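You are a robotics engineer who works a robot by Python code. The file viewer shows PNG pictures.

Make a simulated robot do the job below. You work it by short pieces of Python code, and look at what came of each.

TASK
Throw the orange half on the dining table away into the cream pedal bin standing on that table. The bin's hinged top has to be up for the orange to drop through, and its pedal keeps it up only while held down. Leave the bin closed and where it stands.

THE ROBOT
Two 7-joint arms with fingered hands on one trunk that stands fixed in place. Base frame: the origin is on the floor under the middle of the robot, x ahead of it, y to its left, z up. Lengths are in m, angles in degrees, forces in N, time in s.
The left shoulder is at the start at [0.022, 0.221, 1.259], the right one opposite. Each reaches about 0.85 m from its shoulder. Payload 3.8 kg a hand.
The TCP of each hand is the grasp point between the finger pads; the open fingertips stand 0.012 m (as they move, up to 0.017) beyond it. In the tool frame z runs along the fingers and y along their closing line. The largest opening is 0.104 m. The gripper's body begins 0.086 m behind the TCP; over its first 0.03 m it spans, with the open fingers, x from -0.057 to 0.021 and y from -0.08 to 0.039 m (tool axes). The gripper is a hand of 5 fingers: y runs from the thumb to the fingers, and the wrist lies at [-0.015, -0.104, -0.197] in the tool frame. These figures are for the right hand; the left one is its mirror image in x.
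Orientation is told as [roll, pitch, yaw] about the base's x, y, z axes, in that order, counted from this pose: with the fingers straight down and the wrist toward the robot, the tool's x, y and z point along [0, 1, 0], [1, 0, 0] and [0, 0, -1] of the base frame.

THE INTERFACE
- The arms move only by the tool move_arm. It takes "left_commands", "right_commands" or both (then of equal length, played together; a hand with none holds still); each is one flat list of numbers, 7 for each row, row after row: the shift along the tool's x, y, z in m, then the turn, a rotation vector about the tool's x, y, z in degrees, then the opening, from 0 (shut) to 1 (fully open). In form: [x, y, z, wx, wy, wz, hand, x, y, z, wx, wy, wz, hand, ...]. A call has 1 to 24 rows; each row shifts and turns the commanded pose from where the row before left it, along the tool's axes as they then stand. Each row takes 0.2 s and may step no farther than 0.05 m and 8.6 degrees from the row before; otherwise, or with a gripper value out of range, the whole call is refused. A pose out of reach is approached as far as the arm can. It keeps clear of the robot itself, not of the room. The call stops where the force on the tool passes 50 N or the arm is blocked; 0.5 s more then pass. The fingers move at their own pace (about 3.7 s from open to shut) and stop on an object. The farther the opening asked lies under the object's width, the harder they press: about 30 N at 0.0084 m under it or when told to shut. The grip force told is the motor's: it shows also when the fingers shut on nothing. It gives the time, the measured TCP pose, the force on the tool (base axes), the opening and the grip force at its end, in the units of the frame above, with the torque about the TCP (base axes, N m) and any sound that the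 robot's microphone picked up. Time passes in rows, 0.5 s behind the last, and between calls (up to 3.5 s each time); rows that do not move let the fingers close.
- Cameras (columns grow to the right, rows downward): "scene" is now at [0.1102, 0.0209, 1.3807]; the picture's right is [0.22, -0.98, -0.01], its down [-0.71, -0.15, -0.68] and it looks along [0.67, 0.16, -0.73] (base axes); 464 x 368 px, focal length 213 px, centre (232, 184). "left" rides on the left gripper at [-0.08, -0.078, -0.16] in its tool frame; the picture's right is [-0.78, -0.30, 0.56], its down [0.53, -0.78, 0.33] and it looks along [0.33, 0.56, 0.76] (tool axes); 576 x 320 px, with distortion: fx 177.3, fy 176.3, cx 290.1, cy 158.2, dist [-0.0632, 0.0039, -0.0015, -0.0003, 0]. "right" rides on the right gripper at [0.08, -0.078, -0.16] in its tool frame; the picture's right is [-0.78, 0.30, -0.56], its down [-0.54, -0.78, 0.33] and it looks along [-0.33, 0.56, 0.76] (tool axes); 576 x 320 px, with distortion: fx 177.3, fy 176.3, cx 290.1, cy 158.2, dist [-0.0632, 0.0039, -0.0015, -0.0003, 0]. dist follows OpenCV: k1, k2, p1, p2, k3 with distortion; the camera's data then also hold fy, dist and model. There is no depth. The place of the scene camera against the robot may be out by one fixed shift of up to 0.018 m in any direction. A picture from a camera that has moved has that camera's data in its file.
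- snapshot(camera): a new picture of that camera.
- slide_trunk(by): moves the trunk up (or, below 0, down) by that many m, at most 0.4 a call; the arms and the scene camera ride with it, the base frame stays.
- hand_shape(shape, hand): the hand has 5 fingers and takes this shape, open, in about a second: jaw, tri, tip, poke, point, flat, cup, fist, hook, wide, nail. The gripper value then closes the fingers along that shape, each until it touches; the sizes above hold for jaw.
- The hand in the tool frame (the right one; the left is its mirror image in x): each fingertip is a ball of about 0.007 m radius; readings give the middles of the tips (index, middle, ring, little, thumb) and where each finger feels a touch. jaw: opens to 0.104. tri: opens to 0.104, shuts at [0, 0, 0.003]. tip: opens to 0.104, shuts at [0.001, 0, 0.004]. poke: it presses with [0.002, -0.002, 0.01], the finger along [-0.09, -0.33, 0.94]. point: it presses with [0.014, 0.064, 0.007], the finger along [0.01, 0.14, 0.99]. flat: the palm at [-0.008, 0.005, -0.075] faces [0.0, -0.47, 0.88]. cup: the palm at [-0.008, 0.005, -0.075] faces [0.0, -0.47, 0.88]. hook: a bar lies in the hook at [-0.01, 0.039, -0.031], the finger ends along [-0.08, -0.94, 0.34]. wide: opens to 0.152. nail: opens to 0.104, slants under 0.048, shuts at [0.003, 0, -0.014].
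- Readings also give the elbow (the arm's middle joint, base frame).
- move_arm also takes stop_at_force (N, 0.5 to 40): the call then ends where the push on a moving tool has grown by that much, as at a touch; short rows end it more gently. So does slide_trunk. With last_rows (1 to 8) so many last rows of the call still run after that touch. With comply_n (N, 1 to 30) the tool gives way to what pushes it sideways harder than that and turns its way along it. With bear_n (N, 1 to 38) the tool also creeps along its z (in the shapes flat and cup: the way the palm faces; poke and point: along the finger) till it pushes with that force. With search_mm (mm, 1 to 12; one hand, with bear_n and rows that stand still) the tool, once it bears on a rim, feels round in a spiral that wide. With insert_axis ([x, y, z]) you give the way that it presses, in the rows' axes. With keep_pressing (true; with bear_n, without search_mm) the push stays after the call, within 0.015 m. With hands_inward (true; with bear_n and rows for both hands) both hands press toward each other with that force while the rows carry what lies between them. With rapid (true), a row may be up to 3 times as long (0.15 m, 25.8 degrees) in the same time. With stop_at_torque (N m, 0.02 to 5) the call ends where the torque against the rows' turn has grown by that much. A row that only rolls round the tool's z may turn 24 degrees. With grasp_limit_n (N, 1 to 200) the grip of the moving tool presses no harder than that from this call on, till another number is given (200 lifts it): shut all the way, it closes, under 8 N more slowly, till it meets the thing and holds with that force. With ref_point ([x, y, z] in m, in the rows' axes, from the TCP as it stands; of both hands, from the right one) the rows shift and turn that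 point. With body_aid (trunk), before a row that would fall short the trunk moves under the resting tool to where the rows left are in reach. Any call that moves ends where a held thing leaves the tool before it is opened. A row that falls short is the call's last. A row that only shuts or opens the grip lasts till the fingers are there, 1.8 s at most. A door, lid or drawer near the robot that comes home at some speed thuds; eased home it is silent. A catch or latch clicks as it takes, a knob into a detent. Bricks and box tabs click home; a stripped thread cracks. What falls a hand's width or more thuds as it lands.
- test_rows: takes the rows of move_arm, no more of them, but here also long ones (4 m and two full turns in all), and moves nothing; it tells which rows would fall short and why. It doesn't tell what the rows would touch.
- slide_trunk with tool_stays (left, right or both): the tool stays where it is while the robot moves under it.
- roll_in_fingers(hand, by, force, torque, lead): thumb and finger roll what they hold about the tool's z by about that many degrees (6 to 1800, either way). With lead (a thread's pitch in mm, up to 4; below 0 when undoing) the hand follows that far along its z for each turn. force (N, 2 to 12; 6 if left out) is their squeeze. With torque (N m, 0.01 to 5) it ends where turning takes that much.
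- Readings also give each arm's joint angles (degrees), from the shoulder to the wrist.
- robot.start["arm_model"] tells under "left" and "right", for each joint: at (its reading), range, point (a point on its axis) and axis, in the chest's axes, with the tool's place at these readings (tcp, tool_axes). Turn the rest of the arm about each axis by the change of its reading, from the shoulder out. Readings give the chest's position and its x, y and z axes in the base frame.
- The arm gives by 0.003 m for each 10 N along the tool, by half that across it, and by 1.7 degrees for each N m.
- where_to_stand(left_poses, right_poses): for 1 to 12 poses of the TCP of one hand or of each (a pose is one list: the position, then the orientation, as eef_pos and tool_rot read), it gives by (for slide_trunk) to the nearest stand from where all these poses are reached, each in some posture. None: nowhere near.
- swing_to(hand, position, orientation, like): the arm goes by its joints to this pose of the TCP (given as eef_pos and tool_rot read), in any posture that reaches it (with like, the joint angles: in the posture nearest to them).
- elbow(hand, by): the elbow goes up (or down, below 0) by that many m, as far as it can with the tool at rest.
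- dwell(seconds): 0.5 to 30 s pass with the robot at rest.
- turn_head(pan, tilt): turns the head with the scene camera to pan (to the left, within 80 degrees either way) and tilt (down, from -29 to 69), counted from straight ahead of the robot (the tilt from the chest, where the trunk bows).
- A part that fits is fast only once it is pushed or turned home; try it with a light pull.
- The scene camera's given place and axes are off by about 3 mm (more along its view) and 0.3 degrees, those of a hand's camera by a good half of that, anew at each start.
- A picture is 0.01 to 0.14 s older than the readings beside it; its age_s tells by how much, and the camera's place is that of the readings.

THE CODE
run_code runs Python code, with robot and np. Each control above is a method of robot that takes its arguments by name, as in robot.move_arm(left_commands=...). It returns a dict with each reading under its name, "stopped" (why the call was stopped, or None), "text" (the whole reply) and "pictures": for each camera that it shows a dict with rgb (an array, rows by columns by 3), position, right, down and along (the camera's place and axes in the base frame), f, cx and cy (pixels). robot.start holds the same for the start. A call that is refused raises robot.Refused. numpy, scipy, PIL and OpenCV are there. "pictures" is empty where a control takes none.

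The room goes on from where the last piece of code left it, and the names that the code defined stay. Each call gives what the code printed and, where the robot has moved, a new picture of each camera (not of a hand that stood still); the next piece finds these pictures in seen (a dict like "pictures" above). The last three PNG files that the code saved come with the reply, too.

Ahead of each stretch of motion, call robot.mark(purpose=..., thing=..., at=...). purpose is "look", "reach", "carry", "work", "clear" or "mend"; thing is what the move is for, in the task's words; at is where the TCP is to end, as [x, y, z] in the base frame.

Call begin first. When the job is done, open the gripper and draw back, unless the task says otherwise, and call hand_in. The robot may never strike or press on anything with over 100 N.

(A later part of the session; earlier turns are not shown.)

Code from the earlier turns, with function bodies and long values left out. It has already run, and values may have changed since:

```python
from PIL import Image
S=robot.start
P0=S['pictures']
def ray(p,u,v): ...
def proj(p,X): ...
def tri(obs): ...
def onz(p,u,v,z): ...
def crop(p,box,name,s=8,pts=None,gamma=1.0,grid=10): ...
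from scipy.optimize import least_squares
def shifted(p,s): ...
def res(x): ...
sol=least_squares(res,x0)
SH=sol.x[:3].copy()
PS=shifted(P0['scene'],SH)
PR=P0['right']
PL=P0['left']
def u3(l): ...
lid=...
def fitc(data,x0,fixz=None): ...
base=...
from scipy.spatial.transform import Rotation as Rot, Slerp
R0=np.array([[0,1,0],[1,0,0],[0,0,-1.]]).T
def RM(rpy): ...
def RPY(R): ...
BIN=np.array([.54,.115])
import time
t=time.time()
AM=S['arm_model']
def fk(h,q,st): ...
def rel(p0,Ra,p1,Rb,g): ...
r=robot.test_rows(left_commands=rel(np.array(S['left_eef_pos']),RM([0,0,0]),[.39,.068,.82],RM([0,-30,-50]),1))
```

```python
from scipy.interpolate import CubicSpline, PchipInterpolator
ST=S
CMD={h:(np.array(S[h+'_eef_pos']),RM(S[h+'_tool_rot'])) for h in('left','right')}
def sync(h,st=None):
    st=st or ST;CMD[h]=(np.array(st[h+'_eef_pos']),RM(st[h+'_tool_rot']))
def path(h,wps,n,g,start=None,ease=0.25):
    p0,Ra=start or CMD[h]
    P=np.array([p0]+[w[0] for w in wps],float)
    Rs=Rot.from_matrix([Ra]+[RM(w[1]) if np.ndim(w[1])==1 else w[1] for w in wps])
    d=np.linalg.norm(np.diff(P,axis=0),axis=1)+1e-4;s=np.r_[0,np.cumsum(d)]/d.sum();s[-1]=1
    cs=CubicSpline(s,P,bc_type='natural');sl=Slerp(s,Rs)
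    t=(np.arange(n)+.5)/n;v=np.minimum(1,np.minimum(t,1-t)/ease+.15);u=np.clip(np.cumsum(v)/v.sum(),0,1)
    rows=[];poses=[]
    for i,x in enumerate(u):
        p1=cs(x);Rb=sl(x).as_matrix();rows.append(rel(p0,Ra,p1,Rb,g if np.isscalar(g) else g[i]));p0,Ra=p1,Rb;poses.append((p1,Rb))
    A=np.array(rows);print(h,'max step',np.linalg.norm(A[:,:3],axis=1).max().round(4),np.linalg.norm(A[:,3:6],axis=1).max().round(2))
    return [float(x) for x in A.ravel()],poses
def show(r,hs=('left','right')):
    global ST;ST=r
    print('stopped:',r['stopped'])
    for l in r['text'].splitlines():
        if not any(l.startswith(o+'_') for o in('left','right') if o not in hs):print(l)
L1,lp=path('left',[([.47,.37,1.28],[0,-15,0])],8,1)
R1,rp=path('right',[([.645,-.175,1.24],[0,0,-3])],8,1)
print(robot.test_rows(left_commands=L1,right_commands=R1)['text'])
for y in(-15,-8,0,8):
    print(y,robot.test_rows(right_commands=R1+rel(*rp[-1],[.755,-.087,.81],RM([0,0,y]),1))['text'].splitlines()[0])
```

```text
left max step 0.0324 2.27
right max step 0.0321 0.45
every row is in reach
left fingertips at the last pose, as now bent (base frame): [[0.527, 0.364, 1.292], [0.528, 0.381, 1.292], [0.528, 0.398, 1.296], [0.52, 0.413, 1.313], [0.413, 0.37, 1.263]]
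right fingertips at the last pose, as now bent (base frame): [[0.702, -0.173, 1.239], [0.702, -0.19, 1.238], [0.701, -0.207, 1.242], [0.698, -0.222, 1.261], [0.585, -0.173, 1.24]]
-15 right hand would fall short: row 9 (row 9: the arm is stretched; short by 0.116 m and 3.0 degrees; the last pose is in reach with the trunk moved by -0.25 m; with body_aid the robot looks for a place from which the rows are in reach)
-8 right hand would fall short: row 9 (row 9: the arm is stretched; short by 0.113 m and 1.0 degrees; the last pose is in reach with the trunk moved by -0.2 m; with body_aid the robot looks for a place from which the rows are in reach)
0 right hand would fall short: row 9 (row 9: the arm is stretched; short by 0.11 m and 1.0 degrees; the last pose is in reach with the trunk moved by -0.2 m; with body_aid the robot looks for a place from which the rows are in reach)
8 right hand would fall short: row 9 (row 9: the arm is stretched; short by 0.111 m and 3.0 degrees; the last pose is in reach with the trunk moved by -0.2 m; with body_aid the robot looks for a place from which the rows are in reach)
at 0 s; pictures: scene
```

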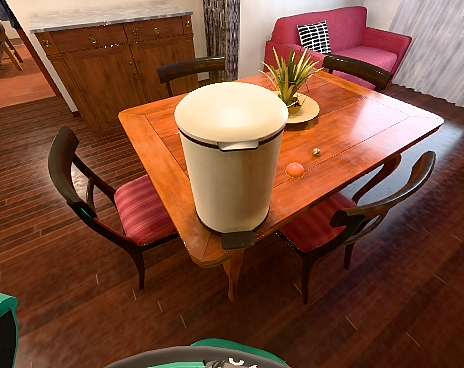

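```python
robot.mark(purpose='reach',thing='orange half',at=[.755,-.087,.812])
r=robot.move_arm(left_commands=L1,right_commands=R1);show(r);P1=r['pictures'];S1=r
if r['stopped'] is None and r['left_eef_pos'][1]>.35:
    r=robot.slide_trunk(by=-0.26);show(r)
```

```text
stopped: None
time: 2.4
left_eef_pos: [0.4712, 0.3697, 1.2803]
left_tool_rot: [0.2, -14.9, 0.0]
left_ft_force: [-0.4, -0.1, 0.2]
left_ft_torque: [0.01, -0.02, 0.01]
left_grip_width: 0.1037
left_grasp_force: 0.0
left_shape: jaw
left_fingertips: [[-0.0063, 0.0577, 0.0031], [0.011, 0.0588, 0.0043], [0.0273, 0.0599, -0.0008], [0.0431, 0.0573, -0.0184], [0.0003, -0.0586, 0.0017]]
left_joint angles: [72.6, 85.0, -36.2, 114.8, 77.8, -76.0, 28.6]
left_elbow: [0.0709, 0.5129, 1.2658]
right_eef_pos: [0.645, -0.1754, 1.2397]
right_tool_rot: [-0.2, -0.2, -2.9]
right_ft_force: [0.1, -0.1, 0.7]
right_ft_torque: [0.03, 0.05, -0.03]
right_grip_width: 0.1036
right_grasp_force: 0.1
right_shape: jaw
right_fingertips: [[0.0057, 0.0584, 0.0031], [-0.0114, 0.0593, 0.0044], [-0.0276, 0.059, -0.0005], [-0.0432, 0.057, -0.0191], [-0.0003, -0.0586, 0.0021]]
right_joint angles: [99.2, 30.6, -69.2, 68.5, -117.2, 85.5, -143.2]
right_elbow: [0.287, -0.3467, 1.2996]
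left joints allow a turn about the tool's z of: [110.0, -60.0]
right joints allow a turn about the tool's z of: [70.0, -20.0]
trunk travel left (down, up): [-0.332, 0.125]
chest position: [-0.0176, 0.0004, 1.2606]
chest axes: [[0.9991, 0.0, -0.0426], [0.0, 1.0, 0.0001], [0.0426, -0.0001, 0.9991]]
head pan, tilt: [12.7, 44.4]
stopped: None
time: 6.1
left_eef_pos: [0.4679, 0.3707, 1.0216]
left_tool_rot: [0.2, -15.1, 0.2]
left_ft_force: [0.4, 0.1, 0.0]
left_ft_torque: [0.02, -0.05, 0.0]
left_grip_width: 0.1037
left_grasp_force: 0.0
left_shape: jaw
left_fingertips: [[-0.0063, 0.0577, 0.0031], [0.011, 0.0588, 0.0043], [0.0273, 0.0599, -0.0008], [0.0431, 0.0573, -0.0184], [0.0003, -0.0586, 0.0017]]
left_joint angles: [81.1, 112.7, -22.3, 125.2, 101.0, -65.7, 26.9]
left_elbow: [0.0389, 0.4972, 1.0417]
right_eef_pos: [0.6413, -0.1756, 0.9852]
right_tool_rot: [0.1, 0.0, -3.0]
right_ft_force: [0.3, 1.1, 0.6]
right_ft_torque: [-0.02, -0.03, -0.02]
right_grip_width: 0.1036
right_grasp_force: 0.1
right_shape: jaw
right_fingertips: [[0.0057, 0.0584, 0.0031], [-0.0114, 0.0593, 0.0044], [-0.0276, 0.059, -0.0005], [-0.0432, 0.057, -0.0191], [-0.0003, -0.0586, 0.0021]]
right_joint angles: [119.8, 41.5, -64.4, 91.5, -112.5, 96.8, -133.5]
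right_elbow: [0.3482, -0.3956, 1.0133]
trunk travel left (down, up): [-0.072, 0.385]
chest position: [0.0779, 0.0012, 0.9806]
chest axes: [[0.9283, 0.0, -0.3719], [-0.0001, 1.0, -0.0001], [0.3719, 0.0002, 0.9283]]
head pan, tilt: [12.7, 44.4]
at 6 s; pictures: scene, right, left
```

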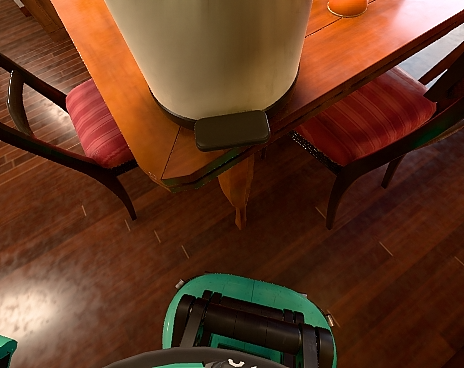

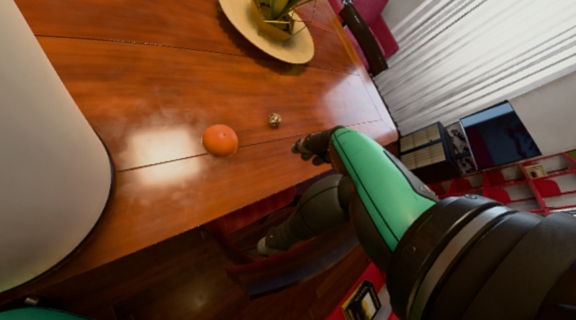

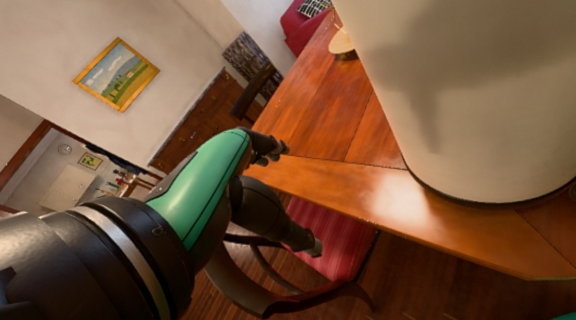

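```python
P2=dict(seen);S2=ST
for k,p in P2.items():print(k,{a:b for a,b in p.items() if a in('position','right','down','along')})
crop(P2['right'],(190,105,290,165),'a.png',12,grid=5,pts=proj(P2['right'],[[.7556,-.0868,.806],[.8846,-.1719,.8112]]))
crop(P2['scene'],(140,0,380,200),'b.png',6,gamma=.6,pts=proj(shifted(P2['scene'],SH),[[.3633,.1035,.8309],[.3921,.0167,.8276],[.3349,.1615,.7839]]))
c=proj(P1['right'],[.7556,-.0868,.806])[0].astype(int)
crop(P1['right'],(c[0]-25,c[1]-30,c[0]+55,c[1]+20),'c.png',14,grid=5,pts=proj(P1['right'],[[.7556,-.0868,.806],[.8846,-.1719,.8112]]))
```

```text
scene {'position': array([0.2371, 0.021 , 1.0518]), 'right': array([ 0.2048, -0.9754, -0.0819]), 'down': array([-0.8992, -0.1544, -0.4094]), 'along': array([ 0.3867,  0.1575, -0.9087])}
right {'position': array([ 0.5684, -0.0917,  1.1459]), 'right': array([ 0.2563, -0.7916,  0.5546]), 'down': array([-0.803 , -0.4938, -0.3338]), 'along': array([ 0.5381, -0.3598, -0.7623])}
left {'position': array([0.3505, 0.2895, 1.1564]), 'right': array([-0.1373, -0.7745, -0.6176]), 'down': array([-0.6638,  0.5347, -0.523 ]), 'along': array([ 0.7353,  0.3381, -0.5875])}
Traceback (most recent call last):
  File "code9", line 6, in <module>
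    c=proj(P1['right'],[.7556,-.0868,.806])[0].astype(int)
           ~~^^^^^^^^^
KeyError: 'right'
at 6 s; pictures: a.png, b.png
```

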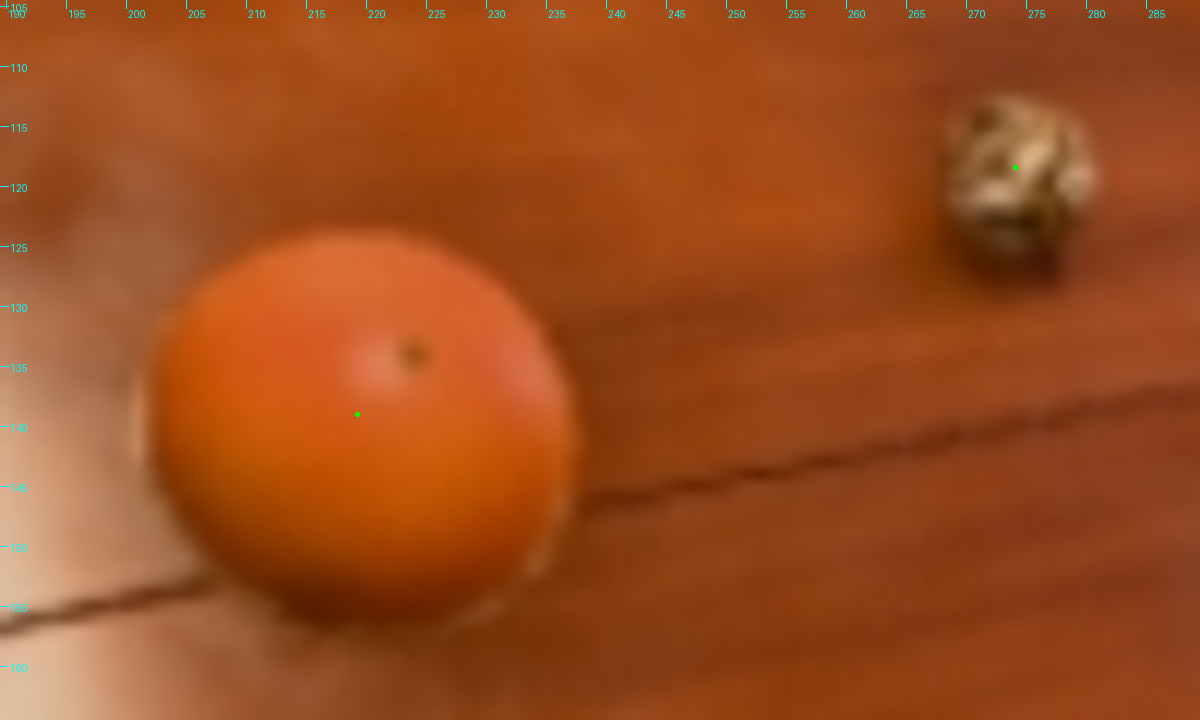

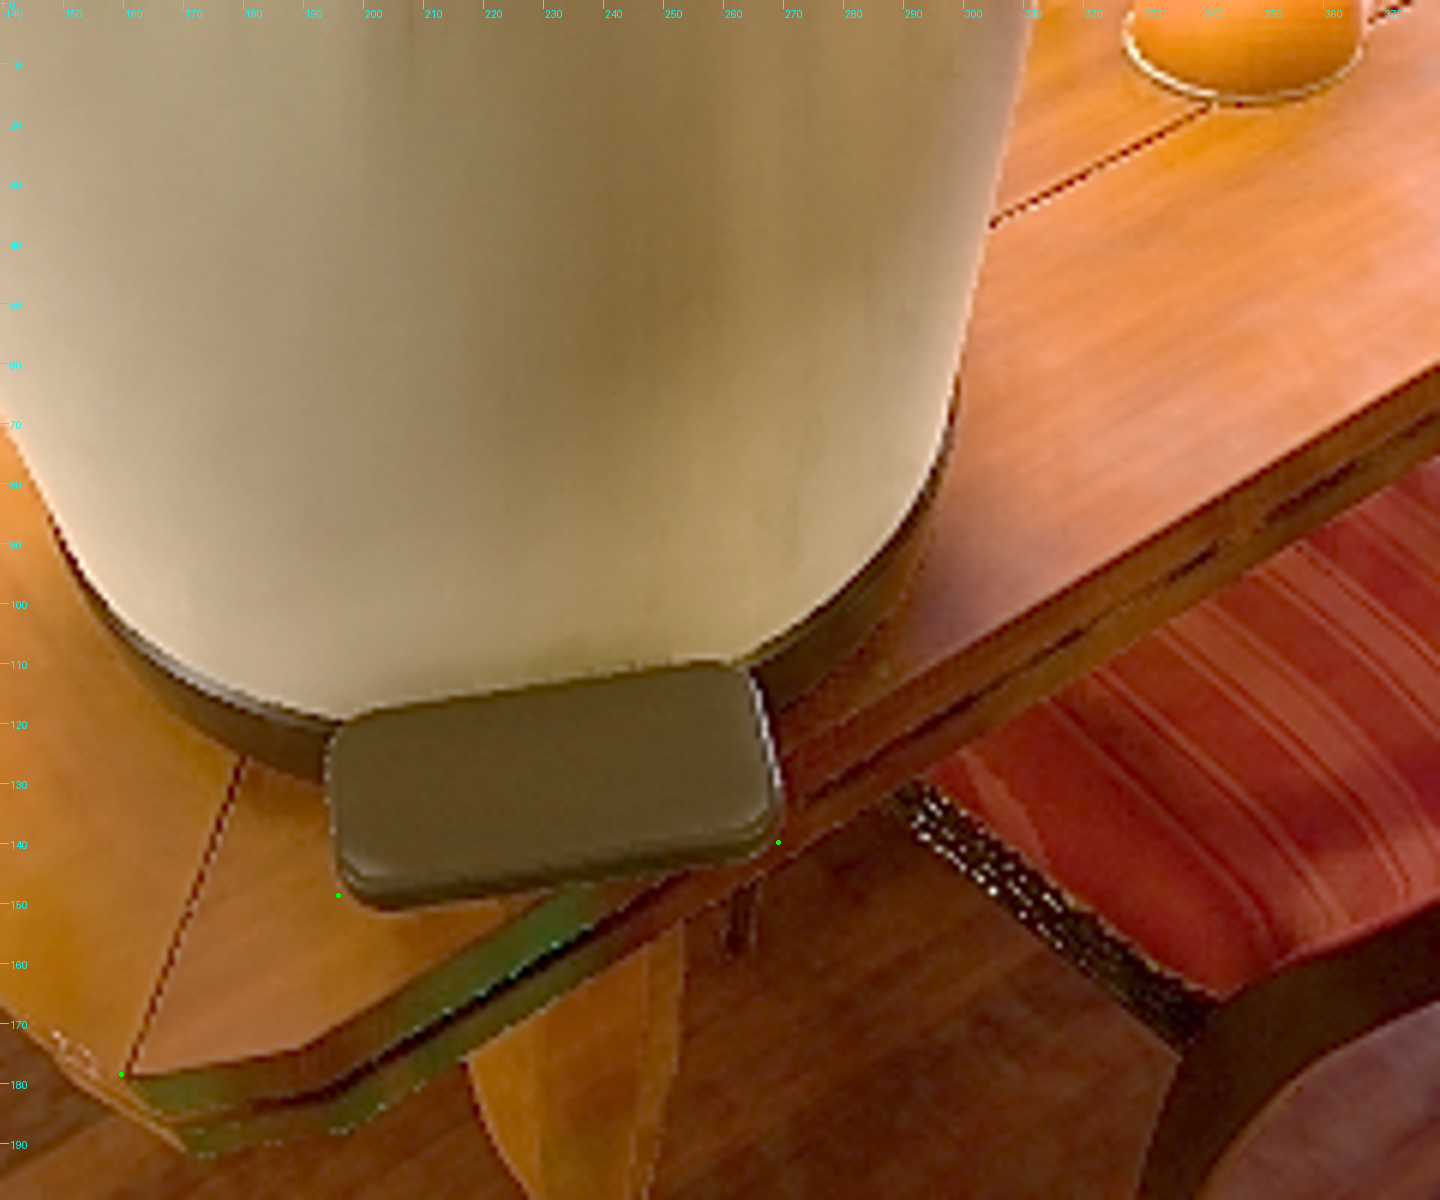

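```python
PS2=shifted(P2['scene'],SH);PR2=P2['right'];PL2=P2['left']
rim={'s2':(PS2,[(327,5),(329,10),(334,13.7),(341,16),(349,16.6),(357,15),(363,11.7),(366.3,7)]),
'r2':(PR2,[(200.7,137),(201,143),(204,149.5),(229,155.3),(234,151.5),(236.8,146)]),
's':(PS,[(284.8,171),(287,175),(292,177),(298.5,177),(302,176),(304,173)])}
print(fitc(rim,[.755,-.087,.79,.036]))
for z in(.785,.79,.795):print(z,fitc({'r':rim['r2']},[.755,-.087,.79,.036],z)[0],fitc({'r':rim['s2']},[.755,-.087,.79,.036],z)[0])
print('stem',tri([(PR2,224,134),(PS,296,164.8),(PL,417.5,130.8)]))
print('seam/rim',tri([(PR2,207,152.7),(PS2,341.5,16.5)]))
print('miter',tri([(PS2,160.8,179),(PS,201,261),(PR,51,202),(PL,425,277)]))
for z in (.83,.835):
    print(z,[onz(PS2,u,v,z) for u,v in [(193.5,119.5),(263.5,108.3),(270,136),(196,147),(230.5,127.5)]])
R2,rp=path('right',[([.725,-.13,.93],[0,0,-3]),([.755,-.089,.86],[0,0,-3])],8,1,start=(np.array(ST['right_eef_pos']),RM(ST['right_tool_rot'])))
print(robot.test_rows(right_commands=R2+[0,0,.055,0,0,0,1])['text'])
print([round(float(np.hypot(*((p+R@[.08,-.078,-.16])[:2]-BIN))-.126),3) for p,R in rp])
```

```text
(array([ 0.7621, -0.0882,  0.7905,  0.0376]), array([-0.001, -0.   ,  0.   ,  0.001,  0.001,  0.   , -0.001, -0.   ,
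       -0.   ,  0.001,  0.002,  0.001,  0.001,  0.001, -0.   ,  0.001,
       -0.002, -0.003, -0.   ,  0.   ]))
0.785 [ 0.7637 -0.0887  0.8071  0.0382] [ 0.7718 -0.0904  0.7858  0.0374]
0.79 [ 0.761  -0.0887  0.7982  0.0377] [ 0.7616 -0.0884  0.79    0.0367]
0.795 [ 0.7583 -0.0888  1.8871  0.0372] [ 0.7513 -0.0865  0.7905  0.036 ]
stem (array([ 0.7567, -0.0894,  0.83  ]), [0.0005, 0.0021, 0.0019])
seam/rim (array([ 0.7231, -0.08  ,  0.7905]), [0.0006, 0.0006])
miter (array([0.3353, 0.161 , 0.7826]), [0.0005, 0.0008, 0.0028, 0.0025])
0.83 [array([0.4081, 0.1198, 0.83  ]), array([0.4392, 0.031 , 0.83  ]), array([0.3962, 0.0166, 0.83  ]), array([0.3664, 0.1044, 0.83  ]), array([0.4021, 0.0679, 0.83  ])]
0.835 [array([0.4041, 0.1174, 0.835 ]), array([0.4345, 0.0305, 0.835 ]), array([0.3924, 0.0165, 0.835 ]), array([0.3634, 0.1023, 0.835 ]), array([0.3982, 0.0666, 0.835 ])]
right max step 0.0301 0.03
every row is in reach
right fingertips at the last pose, as now bent (base frame): [[0.815, -0.087, 0.798], [0.816, -0.104, 0.797], [0.815, -0.121, 0.802], [0.812, -0.136, 0.821], [0.698, -0.087, 0.799]]
[0.08, 0.075, 0.072, 0.07, 0.068, 0.065, 0.061, 0.059]
at 6 s; pictures: scene
```

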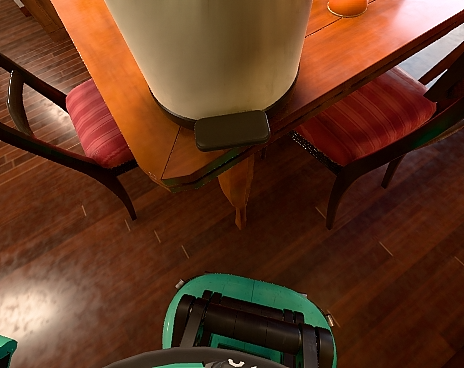

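```python
sync('right');sync('left')
R2,rp=path('right',[([.722,-.128,.935],[0,0,-3]),([.760,-.084,.862],[0,0,-3])],9,1)
robot.mark(purpose='reach',thing='orange half',at=[.760,-.084,.805])
r=robot.move_arm(right_commands=R2);show(r,('right',));CMD['right']=rp[-1]
```

```text
right max step 0.0274 0.03
stopped: None
time: 8.3
right_eef_pos: [0.7615, -0.0842, 0.8577]
right_tool_rot: [-0.3, 0.1, -3.0]
right_ft_force: [0.9, -0.7, -0.7]
right_ft_torque: [-0.01, 0.02, 0.01]
right_grip_width: 0.1036
right_grasp_force: 0.1
right_shape: jaw
right_fingertips: [[0.0057, 0.0584, 0.0031], [-0.0114, 0.0593, 0.0044], [-0.0276, 0.059, -0.0005], [-0.0432, 0.057, -0.0191], [-0.0003, -0.0586, 0.0021]]
right_joint angles: [112.6, 18.5, -74.2, 61.5, -123.3, 77.9, -135.4]
right_elbow: [0.4024, -0.2868, 0.9761]
right joints allow a turn about the tool's z of: [50.0, -30.0]
trunk travel left (down, up): [-0.072, 0.385]
chest position: [0.0793, 0.0007, 0.9809]
chest axes: [[0.9276, -0.0001, -0.3736], [0.0, 1.0, -0.0001], [0.3736, 0.0001, 0.9276]]
head pan, tilt: [12.7, 44.4]
at 8 s; pictures: scene, right
```

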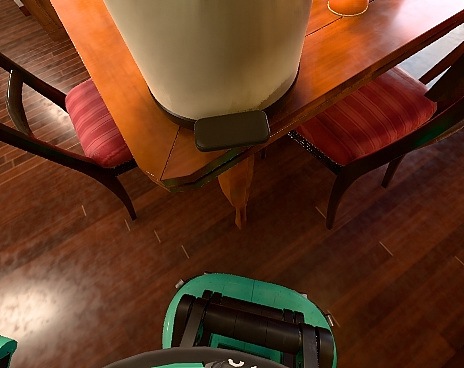

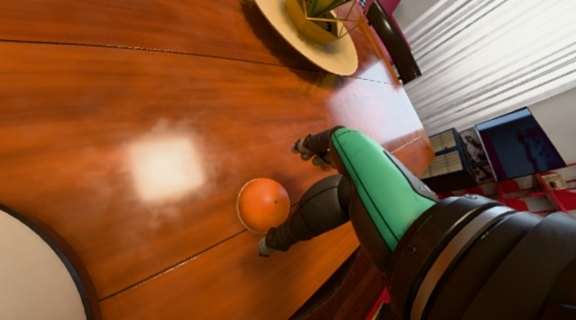

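```python
P3=dict(seen);PR3=P3['right']
th=np.linspace(0,2*np.pi,24,endpoint=False)
circ=lambda c,r,z:np.stack([c[0]+r*np.cos(th),c[1]+r*np.sin(th),0*th+z],1)
tips=np.array(ST['right_eef_pos'])+np.array(ST['right_fingertips'])@RM(ST['right_tool_rot']).T
crop(PR3,(220,135,330,265),'a.png',9,grid=5,pts=proj(PR3,np.vstack([circ([.761,-.0887],.0375,.79),[[.7567,-.0894,.83]],tips])))
```

```text
at 8 s; pictures: a.png
```

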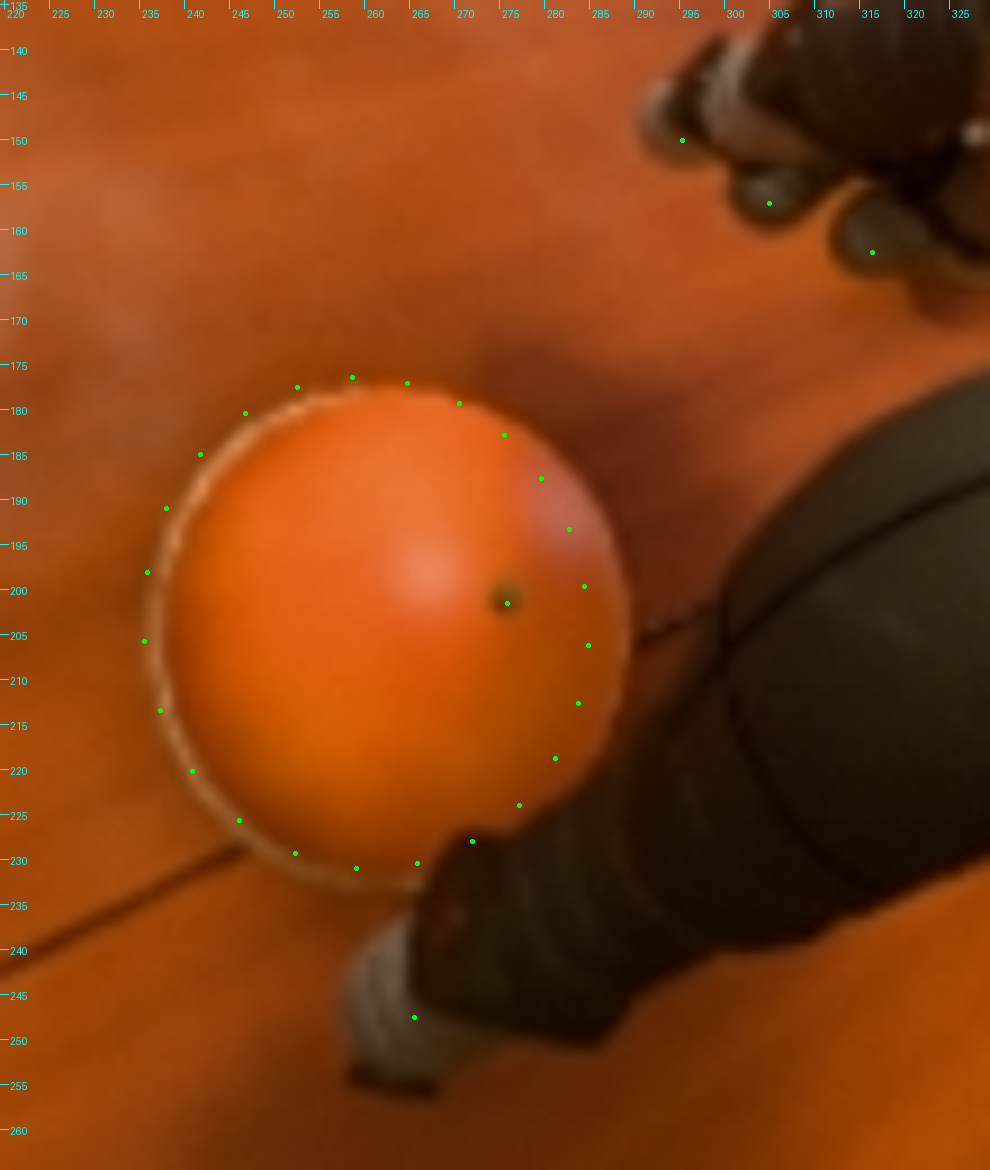

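```python
rim['r3']=(PR3,[(261,177.3),(253,179),(246,183),(240,190),(236.5,199),(236,208),(238,217),(243,225),(250,230.5),(258,233.3),(265,233.5)])
print(fitc(rim,[.755,-.087,.79,.036]))
print(fitc({k:rim[k] for k in('r2','r3')},[.755,-.087,.79,.036]))
print('stem',tri([(PR2,224,134),(PR3,275.6,201)]))
print('seam/rim',tri([(PR2,207,152.7),(PR3,247,228.7)]),tri([(PS2,341.5,16.5),(PR3,247,228.7)]))
```

```text
(array([ 0.7586, -0.0884,  0.7922,  0.037 ]), array([ 0.   ,  0.001,  0.001,  0.001,  0.001,  0.   , -0.001, -0.001,
       -0.001, -0.001, -0.   , -0.   ,  0.001,  0.002,  0.   ,  0.001,
       -0.003, -0.004, -0.001,  0.   ,  0.001, -0.   , -0.001, -0.001,
       -0.001, -0.   ,  0.   ,  0.001,  0.001,  0.001,  0.002]))
(array([ 0.7573, -0.0885,  0.7969,  0.0373]), array([-0.001, -0.001,  0.   , -0.001, -0.   ,  0.   ,  0.   , -0.   ,
       -0.   , -0.   ,  0.   ,  0.   ,  0.001,  0.   ,  0.   , -0.   ,
        0.   ]))
stem (array([ 0.7578, -0.0895,  0.8287]), [0.0001, 0.0001])
seam/rim (array([ 0.7216, -0.0805,  0.7932]), [0.0002, 0.0002]) (array([ 0.7215, -0.0799,  0.7918]), [0.0009, 0.0009])
at 8 s; pictures: none, as the robot has not moved
```

```python
sync('right')
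R3,rp=path('right',[([.758,-.0842,.808],[0,0,-3])],6,np.linspace(1,.9,6))
r=robot.move_arm(right_commands=R3,stop_at_force=5);show(r,('right',))
```

```text
right max step 0.01 0.06
stopped: None
time: 10.7
right_eef_pos: [0.7596, -0.0837, 0.8083]
right_tool_rot: [0.2, 0.1, -3.0]
right_ft_force: [-0.2, -0.5, -0.2]
right_ft_torque: [0.01, -0.03, -0.03]
right_grip_width: 0.0906
right_grasp_force: 0.1
right_shape: jaw
right_fingertips: [[0.0066, 0.054, 0.0043], [-0.0111, 0.0534, 0.0038], [-0.0264, 0.0544, -0.0001], [-0.0429, 0.0527, -0.017], [0.0004, -0.0534, 0.0013]]
right_joint angles: [108.2, 20.4, -76.1, 65.0, -125.4, 74.2, -132.0]
right_elbow: [0.3978, -0.2971, 0.9549]
right joints allow a turn about the tool's z of: [50.0, -30.0]
trunk travel left (down, up): [-0.072, 0.385]
chest position: [0.0794, 0.0006, 0.9809]
chest axes: [[0.9275, 0.0, -0.3737], [0.0, 1.0, 0.0], [0.3737, 0.0, 0.9275]]
head pan, tilt: [12.7, 44.4]
at 11 s; pictures: scene, right
```

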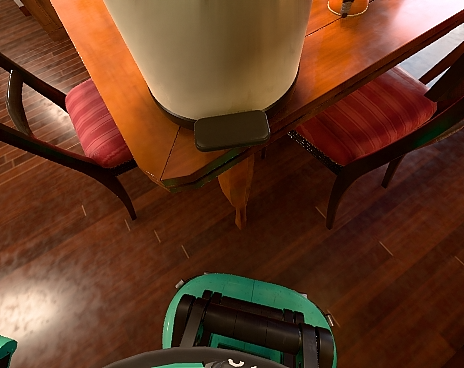

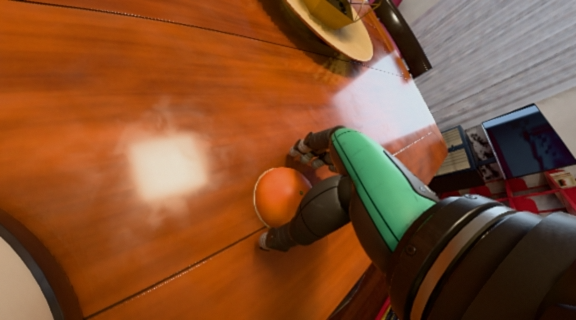

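```python
r=robot.move_arm(right_commands=[-.0003,-.0008,.002,0,0,0,.88, -.0003,-.0008,.002,0,0,0,.85],stop_at_force=3);show(r,('right',))
r=robot.move_arm(right_commands=[0,0,0,0,0,0,0],grasp_limit_n=10);show(r,('right',))
```

```text
stopped: None
time: 11.5
right_eef_pos: [0.7581, -0.0852, 0.8043]
right_tool_rot: [0.2, 0.1, -3.0]
right_ft_force: [0.2, -0.6, 0.0]
right_ft_torque: [-0.02, 0.01, 0.04]
right_grip_width: 0.0852
right_grasp_force: 0.0
right_shape: jaw
right_fingertips: [[0.0059, 0.0507, 0.0033], [-0.0112, 0.0512, 0.0039], [-0.0271, 0.0508, 0.0002], [-0.0428, 0.0499, -0.0145], [-0.0003, -0.0519, 0.0028]]
right_joint angles: [107.7, 21.0, -76.3, 65.9, -125.6, 73.9, -131.5]
right_elbow: [0.3978, -0.2996, 0.9507]
right joints allow a turn about the tool's z of: [60.0, -30.0]
trunk travel left (down, up): [-0.072, 0.385]
chest position: [0.0793, 0.0006, 0.9809]
chest axes: [[0.9276, 0.0, -0.3736], [0.0, 1.0, 0.0], [0.3736, 0.0, 0.9276]]
head pan, tilt: [12.7, 44.4]
stopped: None
time: 13.0
right_eef_pos: [0.758, -0.0851, 0.8048]
right_tool_rot: [0.2, 0.1, -3.0]
right_ft_force: [1.1, 0.2, -0.3]
right_mean force: [-0.12, 0.0, 0.21]
right_ft_torque: [0.02, 0.02, 0.01]
right_grip_width: 0.0622
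right_grasp_force: 10.0
right_shape: jaw
right_fingertips: [[0.0064, 0.0385, 0.0047], [-0.0113, 0.0426, 0.0044], [-0.027, 0.0354, 0.0], [-0.0419, 0.0373, -0.0114], [0.0, -0.0369, 0.003]]
right_touch: [[0.0047, 0.0352, 0.0059], [-0.0099, 0.036, 0.005], -, -, [-0.0009, -0.0316, 0.0055]]
right_joint angles: [107.8, 20.9, -76.3, 65.8, -125.5, 74.0, -131.6]
right_elbow: [0.3992, -0.2992, 0.9519]
right joints allow a turn about the tool's z of: [60.0, -30.0]
trunk travel left (down, up): [-0.072, 0.385]
chest position: [0.0792, 0.0007, 0.9809]
chest axes: [[0.9276, 0.0, -0.3735], [0.0, 1.0, -0.0001], [0.3735, 0.0001, 0.9276]]
head pan, tilt: [12.7, 44.4]
at 13 s; pictures: scene, right
```

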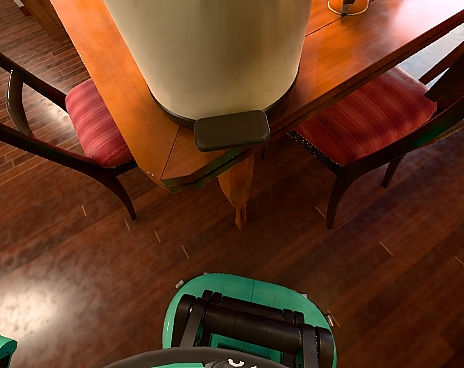

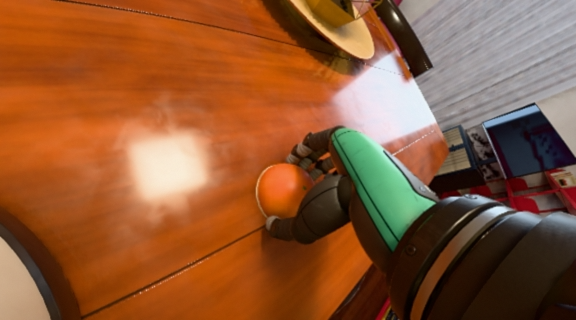

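```python
P4=dict(seen)
sync('right')
R4,rp=path('right',[([.751,-.090,.85],[0,0,-3]),([.645,-.165,.965],[0,-8,3])],12,0,ease=.4)
print(np.array([p for p,R in rp]).round(3))
print([round(float(np.hypot(*((p+R@[.08,-.078,-.16])[:2]-BIN))-.126),3) for p,R in rp])
t=robot.test_rows(right_commands=R4)['text'];print(t)
if t.startswith('every row'):
    robot.mark(purpose='carry',thing='orange half',at=[.52,.10,1.15])
    r=robot.move_arm(right_commands=R4);show(r,('right',))
```

```text
right max step 0.0269 1.48
[[ 0.757 -0.086  0.811]
 [ 0.756 -0.087  0.823]
 [ 0.753 -0.088  0.84 ]
 [ 0.748 -0.092  0.861]
 [ 0.737 -0.1    0.882]
 [ 0.724 -0.109  0.9  ]
 [ 0.708 -0.12   0.917]
 [ 0.69  -0.133  0.933]
 [ 0.673 -0.145  0.946]
 [ 0.66  -0.155  0.955]
 [ 0.65  -0.161  0.961]
 [ 0.645 -0.165  0.965]]
[0.059, 0.059, 0.058, 0.055, 0.051, 0.048, 0.049, 0.053, 0.061, 0.069, 0.075, 0.079]
every row is in reach
right fingertips at the last pose, as now bent (base frame): [[0.682, -0.157, 0.966], [0.686, -0.174, 0.967], [0.68, -0.19, 0.97], [0.681, -0.205, 0.982], [0.607, -0.167, 0.956]]
stopped: stopped in row 5 (right hand): the held thing left the tool; the commanded pose is now the measured one
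time: 14.5
right_eef_pos: [0.7417, -0.0969, 0.8702]
right_tool_rot: [0.1, -1.6, -2.1]
right_ft_force: [0.2, -0.1, 0.5]
right_ft_torque: [0.02, 0.02, -0.01]
right_grip_width: 0.0284
right_grasp_force: 0.1
right_shape: jaw
right_fingertips: [[0.0062, 0.0208, 0.004], [-0.0102, 0.0254, 0.004], [-0.0265, 0.0208, 0.0], [-0.0414, 0.0224, -0.0109], [-0.0002, -0.0212, 0.0037]]
right_joint angles: [112.8, 24.8, -73.9, 72.0, -122.9, 79.5, -132.5]
right_elbow: [0.3907, -0.3203, 0.9768]
right joints allow a turn about the tool's z of: [70.0, -30.0]
trunk travel left (down, up): [-0.072, 0.384]
chest position: [0.0796, 0.0007, 0.9808]
chest axes: [[0.9274, 0.0, -0.374], [0.0, 1.0, -0.0002], [0.374, 0.0002, 0.9274]]
head pan, tilt: [12.7, 44.4]
stopped in row 5 (right hand): the held thing left the tool; the commanded pose is now the measured one
at 15 s; pictures: scene, right
```

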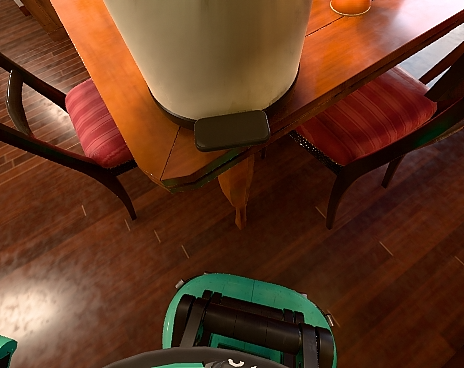

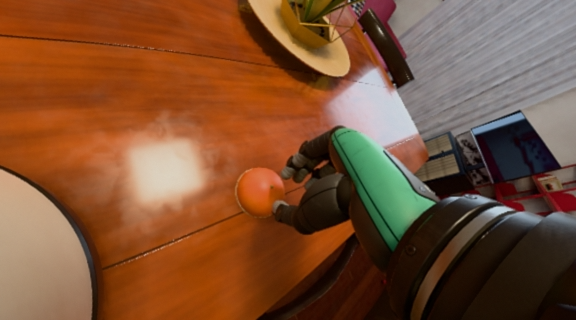

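```python
P5=dict(seen);PR5=P5['right'];PR4=P4['right']
crop(PR4,(235,125,345,250),'a.png',9,grid=5,gamma=.7)
crop(PR5,(215,145,315,240),'b.png',10,grid=5,gamma=.8,pts=proj(PR5,np.vstack([circ([.7586,-.0884],.037,.792),[[.7578,-.0895,.8287]]])))
ims=[Image.fromarray(p['scene']['rgb']).crop((315,0,385,35)).resize((70*14,35*14),Image.BICUBIC) for p in(P4,P5)]
o=Image.new('RGB',(980,980));o.paste(ims[0],(0,0));o.paste(ims[1],(0,490));o.save('c.png')
# seam tracing -> table height
def trace(p,A,B,n=25,w=5):
    g=p['rgb'].astype(float).sum(2);out=[]
    from scipy.ndimage import map_coordinates
    uv=proj(p,np.linspace(A,B,n));T=np.gradient(uv,axis=0)
    for c,t in zip(uv,T):
        t=t/np.linalg.norm(t);nn=np.array([-t[1],t[0]]);s=np.arange(-w,w+.01,.1)
        q=c+s[:,None]*nn
        if q.min()<3 or q[:,0].max()>g.shape[1]-3 or q[:,1].max()>g.shape[0]-3:continue
        v=sum(map_coordinates(g,[(q+k*t)[:,1],(q+k*t)[:,0]],order=3) for k in(-1,0,1))
        i=v.argmin()
        if 5<i<len(s)-5:out.append(q[i])
    return out
A=np.array([.645,-.002,.79]);B=np.array([.712,-.069,.79])
seam=[(p,trace(p,A,B,12)) for p in(PR2,PR3,PR4,PR5,PS2,PS)]
for z in(.78,.785,.79,.795):
    print(z,[ (len(l),round(float(np.median([onz(p,u,v,z)[:2].sum()/2**.5 for u,v in l])),4)) for p,l in seam])
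```

```text
0.78 [(12, 0.4562), (12, 0.4515), (12, 0.4501), (12, 0.4514), (10, 0.4653), (10, 0.462)]
0.785 [(12, 0.4545), (12, 0.4522), (12, 0.4511), (12, 0.4516), (10, 0.4599), (10, 0.4588)]
0.79 [(12, 0.4529), (12, 0.453), (12, 0.452), (12, 0.4517), (10, 0.4544), (10, 0.4557)]
0.795 [(12, 0.4512), (12, 0.4538), (12, 0.4528), (12, 0.4518), (10, 0.4489), (10, 0.4524)]
at 15 s; pictures: a.png, b.png, c.png
```

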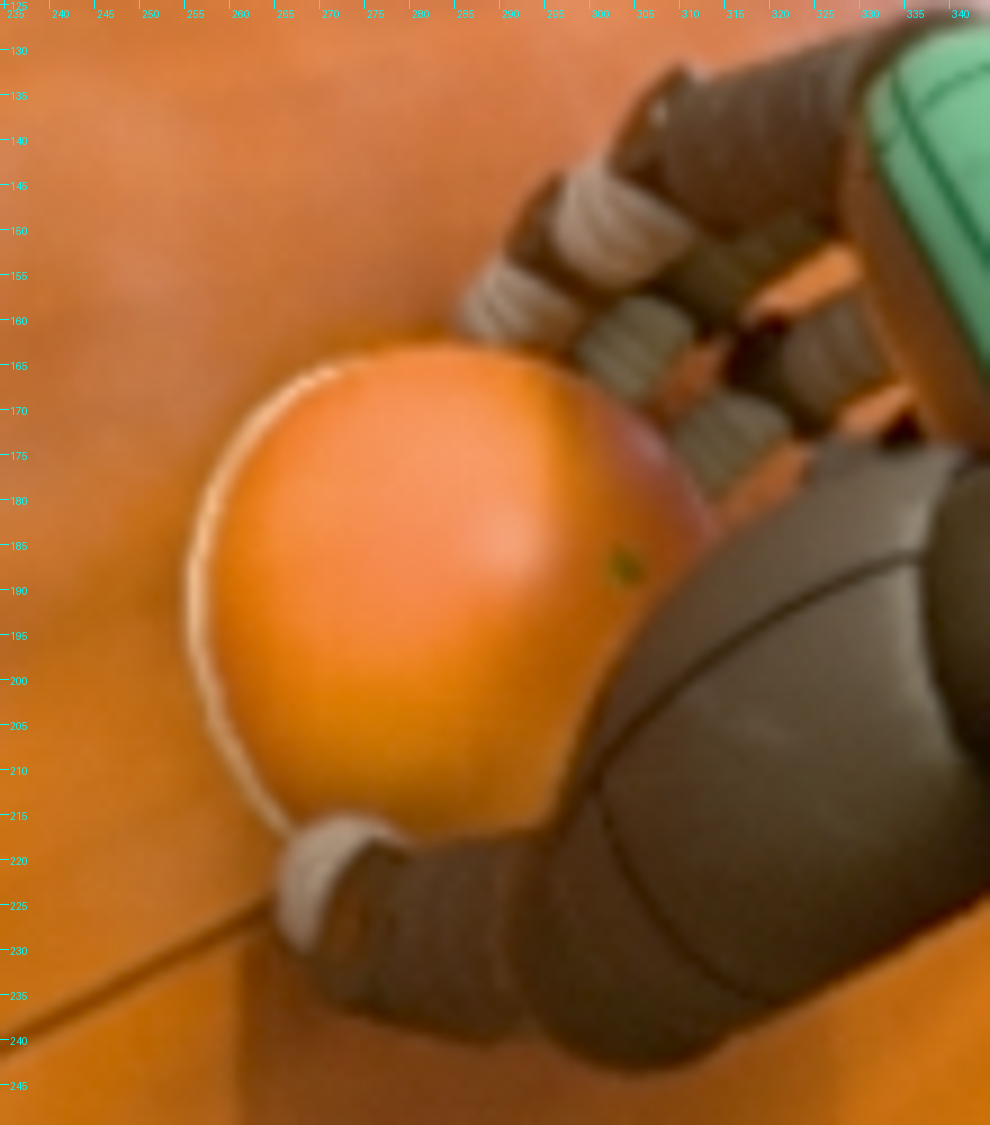

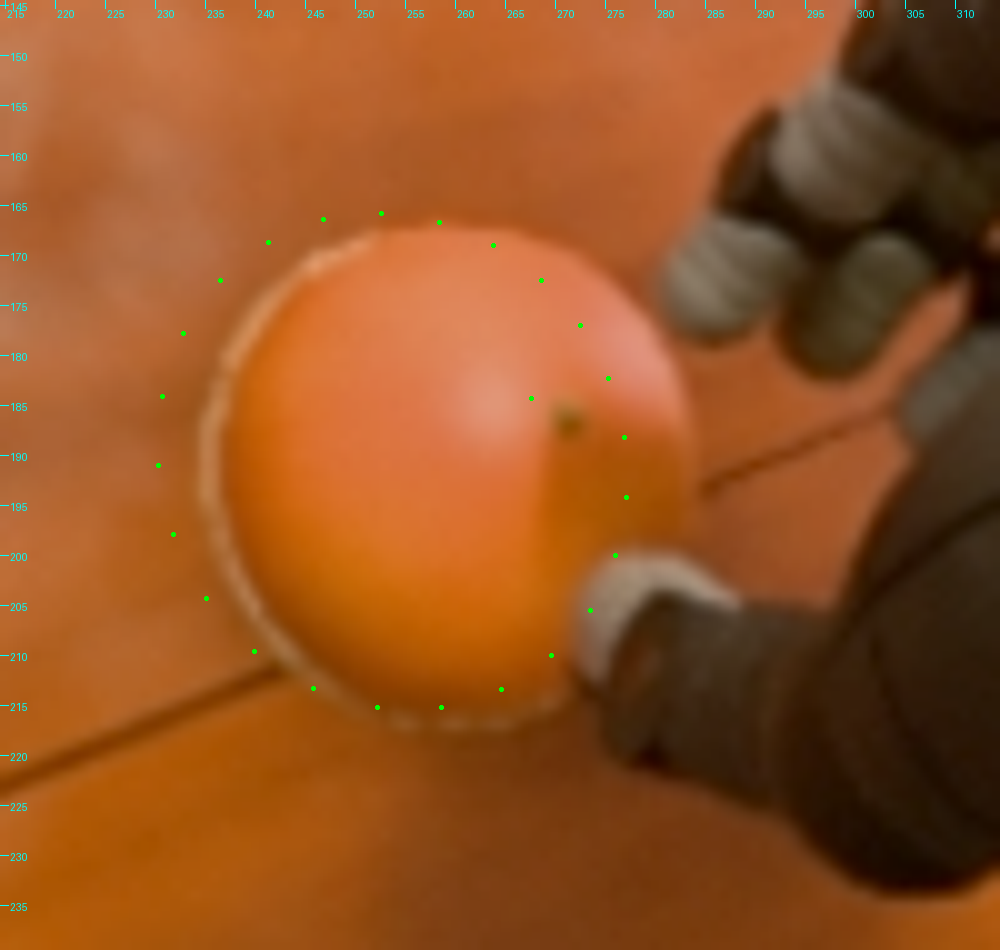

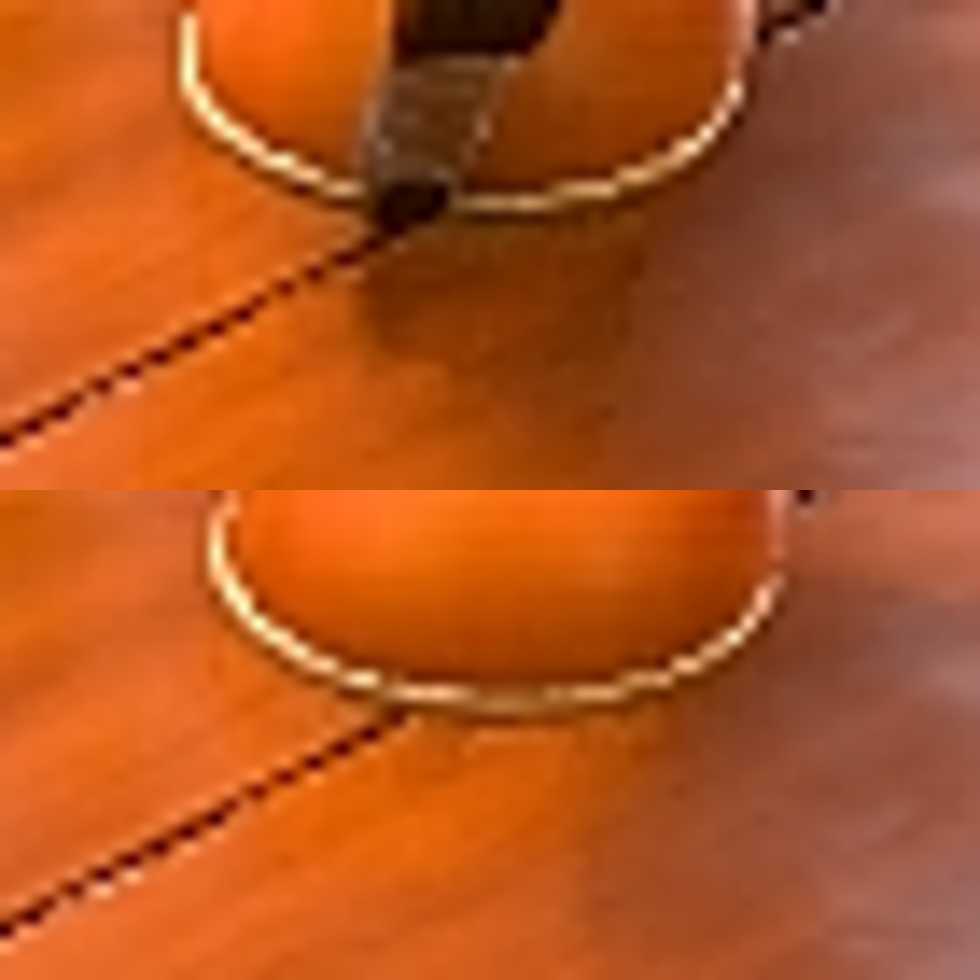

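```python
print('P4 stem',onz(PR4,303.8,187.3,.8287),'P5 stem',onz(PR5,271.3,186.6,.8287))
r5=(PR5,[(252,167.5),(246,170),(240,175.5),(236,182.5),(234.5,190),(235.5,198),(239,206),(245,212.5),(253,216.5),(262,217.3),(269,215.5)])
r4=(PR4,[(273,164.5),(266,168),(260,175),(256.3,184),(255.3,193),(256.7,202),(260.5,211),(264.5,216.5)])
for n,d in(('3',rim['r3']),('4',r4),('5',r5)):print(n,fitc({'r':d},[.755,-.087,.79,.036],.793)[0])
r=robot.snapshot(camera='right');print(r['text']);Image.fromarray(r['pictures']['right']['rgb']).save('a.png')
```

```text
P4 stem [ 0.7596 -0.0906  0.8287] P5 stem [ 0.7574 -0.0955  0.8287]
3 [ 0.7584 -0.09    0.79    0.038 ]
4 [ 0.7599 -0.0906  0.7942  0.0367]
5 [ 0.7587 -0.0951 -0.3068  0.0376]
taken
at 15 s; pictures: a.png
```

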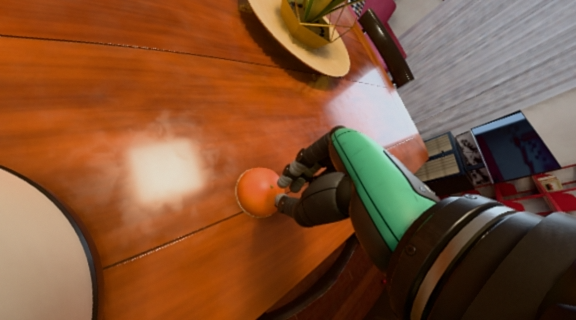

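```python
robot.mark(purpose='mend',thing='orange half',at=[.757,-.096,.802])
sync('right')
Ra,rp=path('right',[([.756,-.0965,.848],[0,-1.3,-3])],13,.88)
r=robot.move_arm(right_commands=Ra);ST=r;print(r['stopped'],r['right_eef_pos'],r['right_tool_rot'],r['right_grip_width'])
if r['stopped'] is None and r['right_grip_width']>.07:
    sync('right')
    Rb,rp=path('right',[([.7565,-.0965,.808],[0,-1.3,-3])],5,.88)
    Rb+= [0,0,.0015,0,0,0,.88]*9
    r=robot.move_arm(right_commands=Rb,stop_at_force=2.5);show(r,('right',))
```

```text
right max step 0.0025 0.09
None [0.7546, -0.0963, 0.8497] [0.1, -1.4, -3.0] 0.0922
right max step 0.0102 0.03
stopped: stopped in row 12 (right hand): the force on the tool changed by as much as was asked; the commanded pose now lies on the row's line, as far along as the tool got
time: 22.8
right_eef_pos: [0.756, -0.0952, 0.8]
right_tool_rot: [0.0, -1.1, -3.1]
right_ft_force: [-1.3, -0.8, 1.7]
right_ft_torque: [0.01, -0.05, -0.01]
right_grip_width: 0.0873
right_grasp_force: 0.1
right_shape: jaw
right_fingertips: [[0.0056, 0.0527, 0.0036], [-0.0104, 0.0529, 0.0034], [-0.0273, 0.0546, 0.0002], [-0.0428, 0.0534, -0.0175], [0.0007, -0.054, 0.0021]]
right_touch: [-, [-0.0081, 0.0537, 0.013], -, -, [0.0011, -0.0542, 0.0102]]
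right_joint angles: [107.5, 23.2, -77.2, 68.4, -126.2, 73.0, -130.6]
right_elbow: [0.3937, -0.3096, 0.9506]
right joints allow a turn about the tool's z of: [60.0, -30.0]
trunk travel left (down, up): [-0.072, 0.384]
chest position: [0.0791, 0.0007, 0.9809]
chest axes: [[0.9276, -0.0001, -0.3735], [0.0, 1.0, -0.0001], [0.3735, 0.0001, 0.9276]]
head pan, tilt: [12.7, 44.4]
stopped in row 12 (right hand): the force on the tool changed by as much as was asked; the commanded pose now lies on the row's line, as far along as the tool got
at 23 s; pictures: scene, right
```

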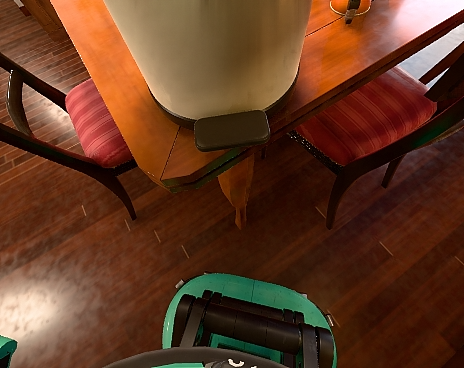

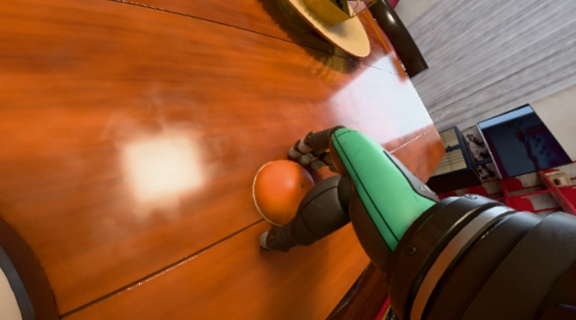

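```python
r=robot.move_arm(right_commands=[-.001,.001,0,0,0,0,0]+[0,0,0,0,0,0,0]*5,grasp_limit_n=10);show(r,('right',))
if r['stopped'] is None and r['right_grip_width']>.06:
    robot.mark(purpose='carry',thing='orange half',at=[.52,.10,1.15])
    rows=[]
    for d in(.002,.004,.006,.008):rows+=[0,0,-d,0,0,0,0]
    r=robot.move_arm(right_commands=rows);show(r,('right',))
```

```text
stopped: None
time: 24.4
right_eef_pos: [0.7566, -0.0975, 0.8014]
right_tool_rot: [0.0, -0.7, -3.1]
right_ft_force: [-0.6, -0.3, 1.8]
right_mean force: [-0.38, 0.01, 1.45]
right_ft_torque: [-0.01, 0.13, -0.01]
right_grip_width: 0.0627
right_grasp_force: 9.6
right_shape: jaw
right_fingertips: [[0.0057, 0.0408, 0.0042], [-0.0113, 0.0397, 0.0041], [-0.0274, 0.0361, -0.0001], [-0.0416, 0.0375, -0.0122], [0.0001, -0.0397, 0.0027]]
right_touch: [[0.0061, 0.0361, 0.0037], [-0.0099, 0.0344, 0.004], -, -, [0.0011, -0.0365, 0.0057]]
right_joint angles: [107.6, 23.3, -77.1, 68.2, -125.9, 73.0, -131.0]
right_elbow: [0.396, -0.3071, 0.9516]
right joints allow a turn about the tool's z of: [60.0, -30.0]
trunk travel left (down, up): [-0.072, 0.384]
chest position: [0.0789, 0.0007, 0.981]
chest axes: [[0.9278, -0.0001, -0.3732], [0.0, 1.0, -0.0001], [0.3732, 0.0001, 0.9278]]
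head pan, tilt: [12.7, 44.4]
stopped: None
time: 25.7
right_eef_pos: [0.7572, -0.0974, 0.8213]
right_tool_rot: [0.0, -1.0, -3.0]
right_ft_force: [0.2, 0.3, 1.1]
right_ft_torque: [0.03, 0.02, -0.03]
right_grip_width: 0.0481
right_grasp_force: 4.9
right_shape: jaw
right_fingertips: [[0.0062, 0.0337, 0.0034], [-0.0111, 0.0313, 0.0043], [-0.0264, 0.03, -0.0002], [-0.042, 0.0323, -0.0124], [-0.0002, -0.0294, 0.0029]]
right_touch: [[0.0062, 0.0295, 0.0073], -, -, -, [0.0004, -0.0237, 0.0063]]
right_joint angles: [109.3, 22.9, -76.4, 67.6, -124.9, 74.5, -131.9]
right_elbow: [0.3957, -0.309, 0.9578]
right joints allow a turn about the tool's z of: [60.0, -30.0]
trunk travel left (down, up): [-0.072, 0.384]
chest position: [0.0792, 0.0007, 0.981]
chest axes: [[0.9276, 0.0, -0.3735], [0.0, 1.0, -0.0001], [0.3735, 0.0001, 0.9276]]
head pan, tilt: [12.7, 44.4]
at 26 s; pictures: scene, right
```

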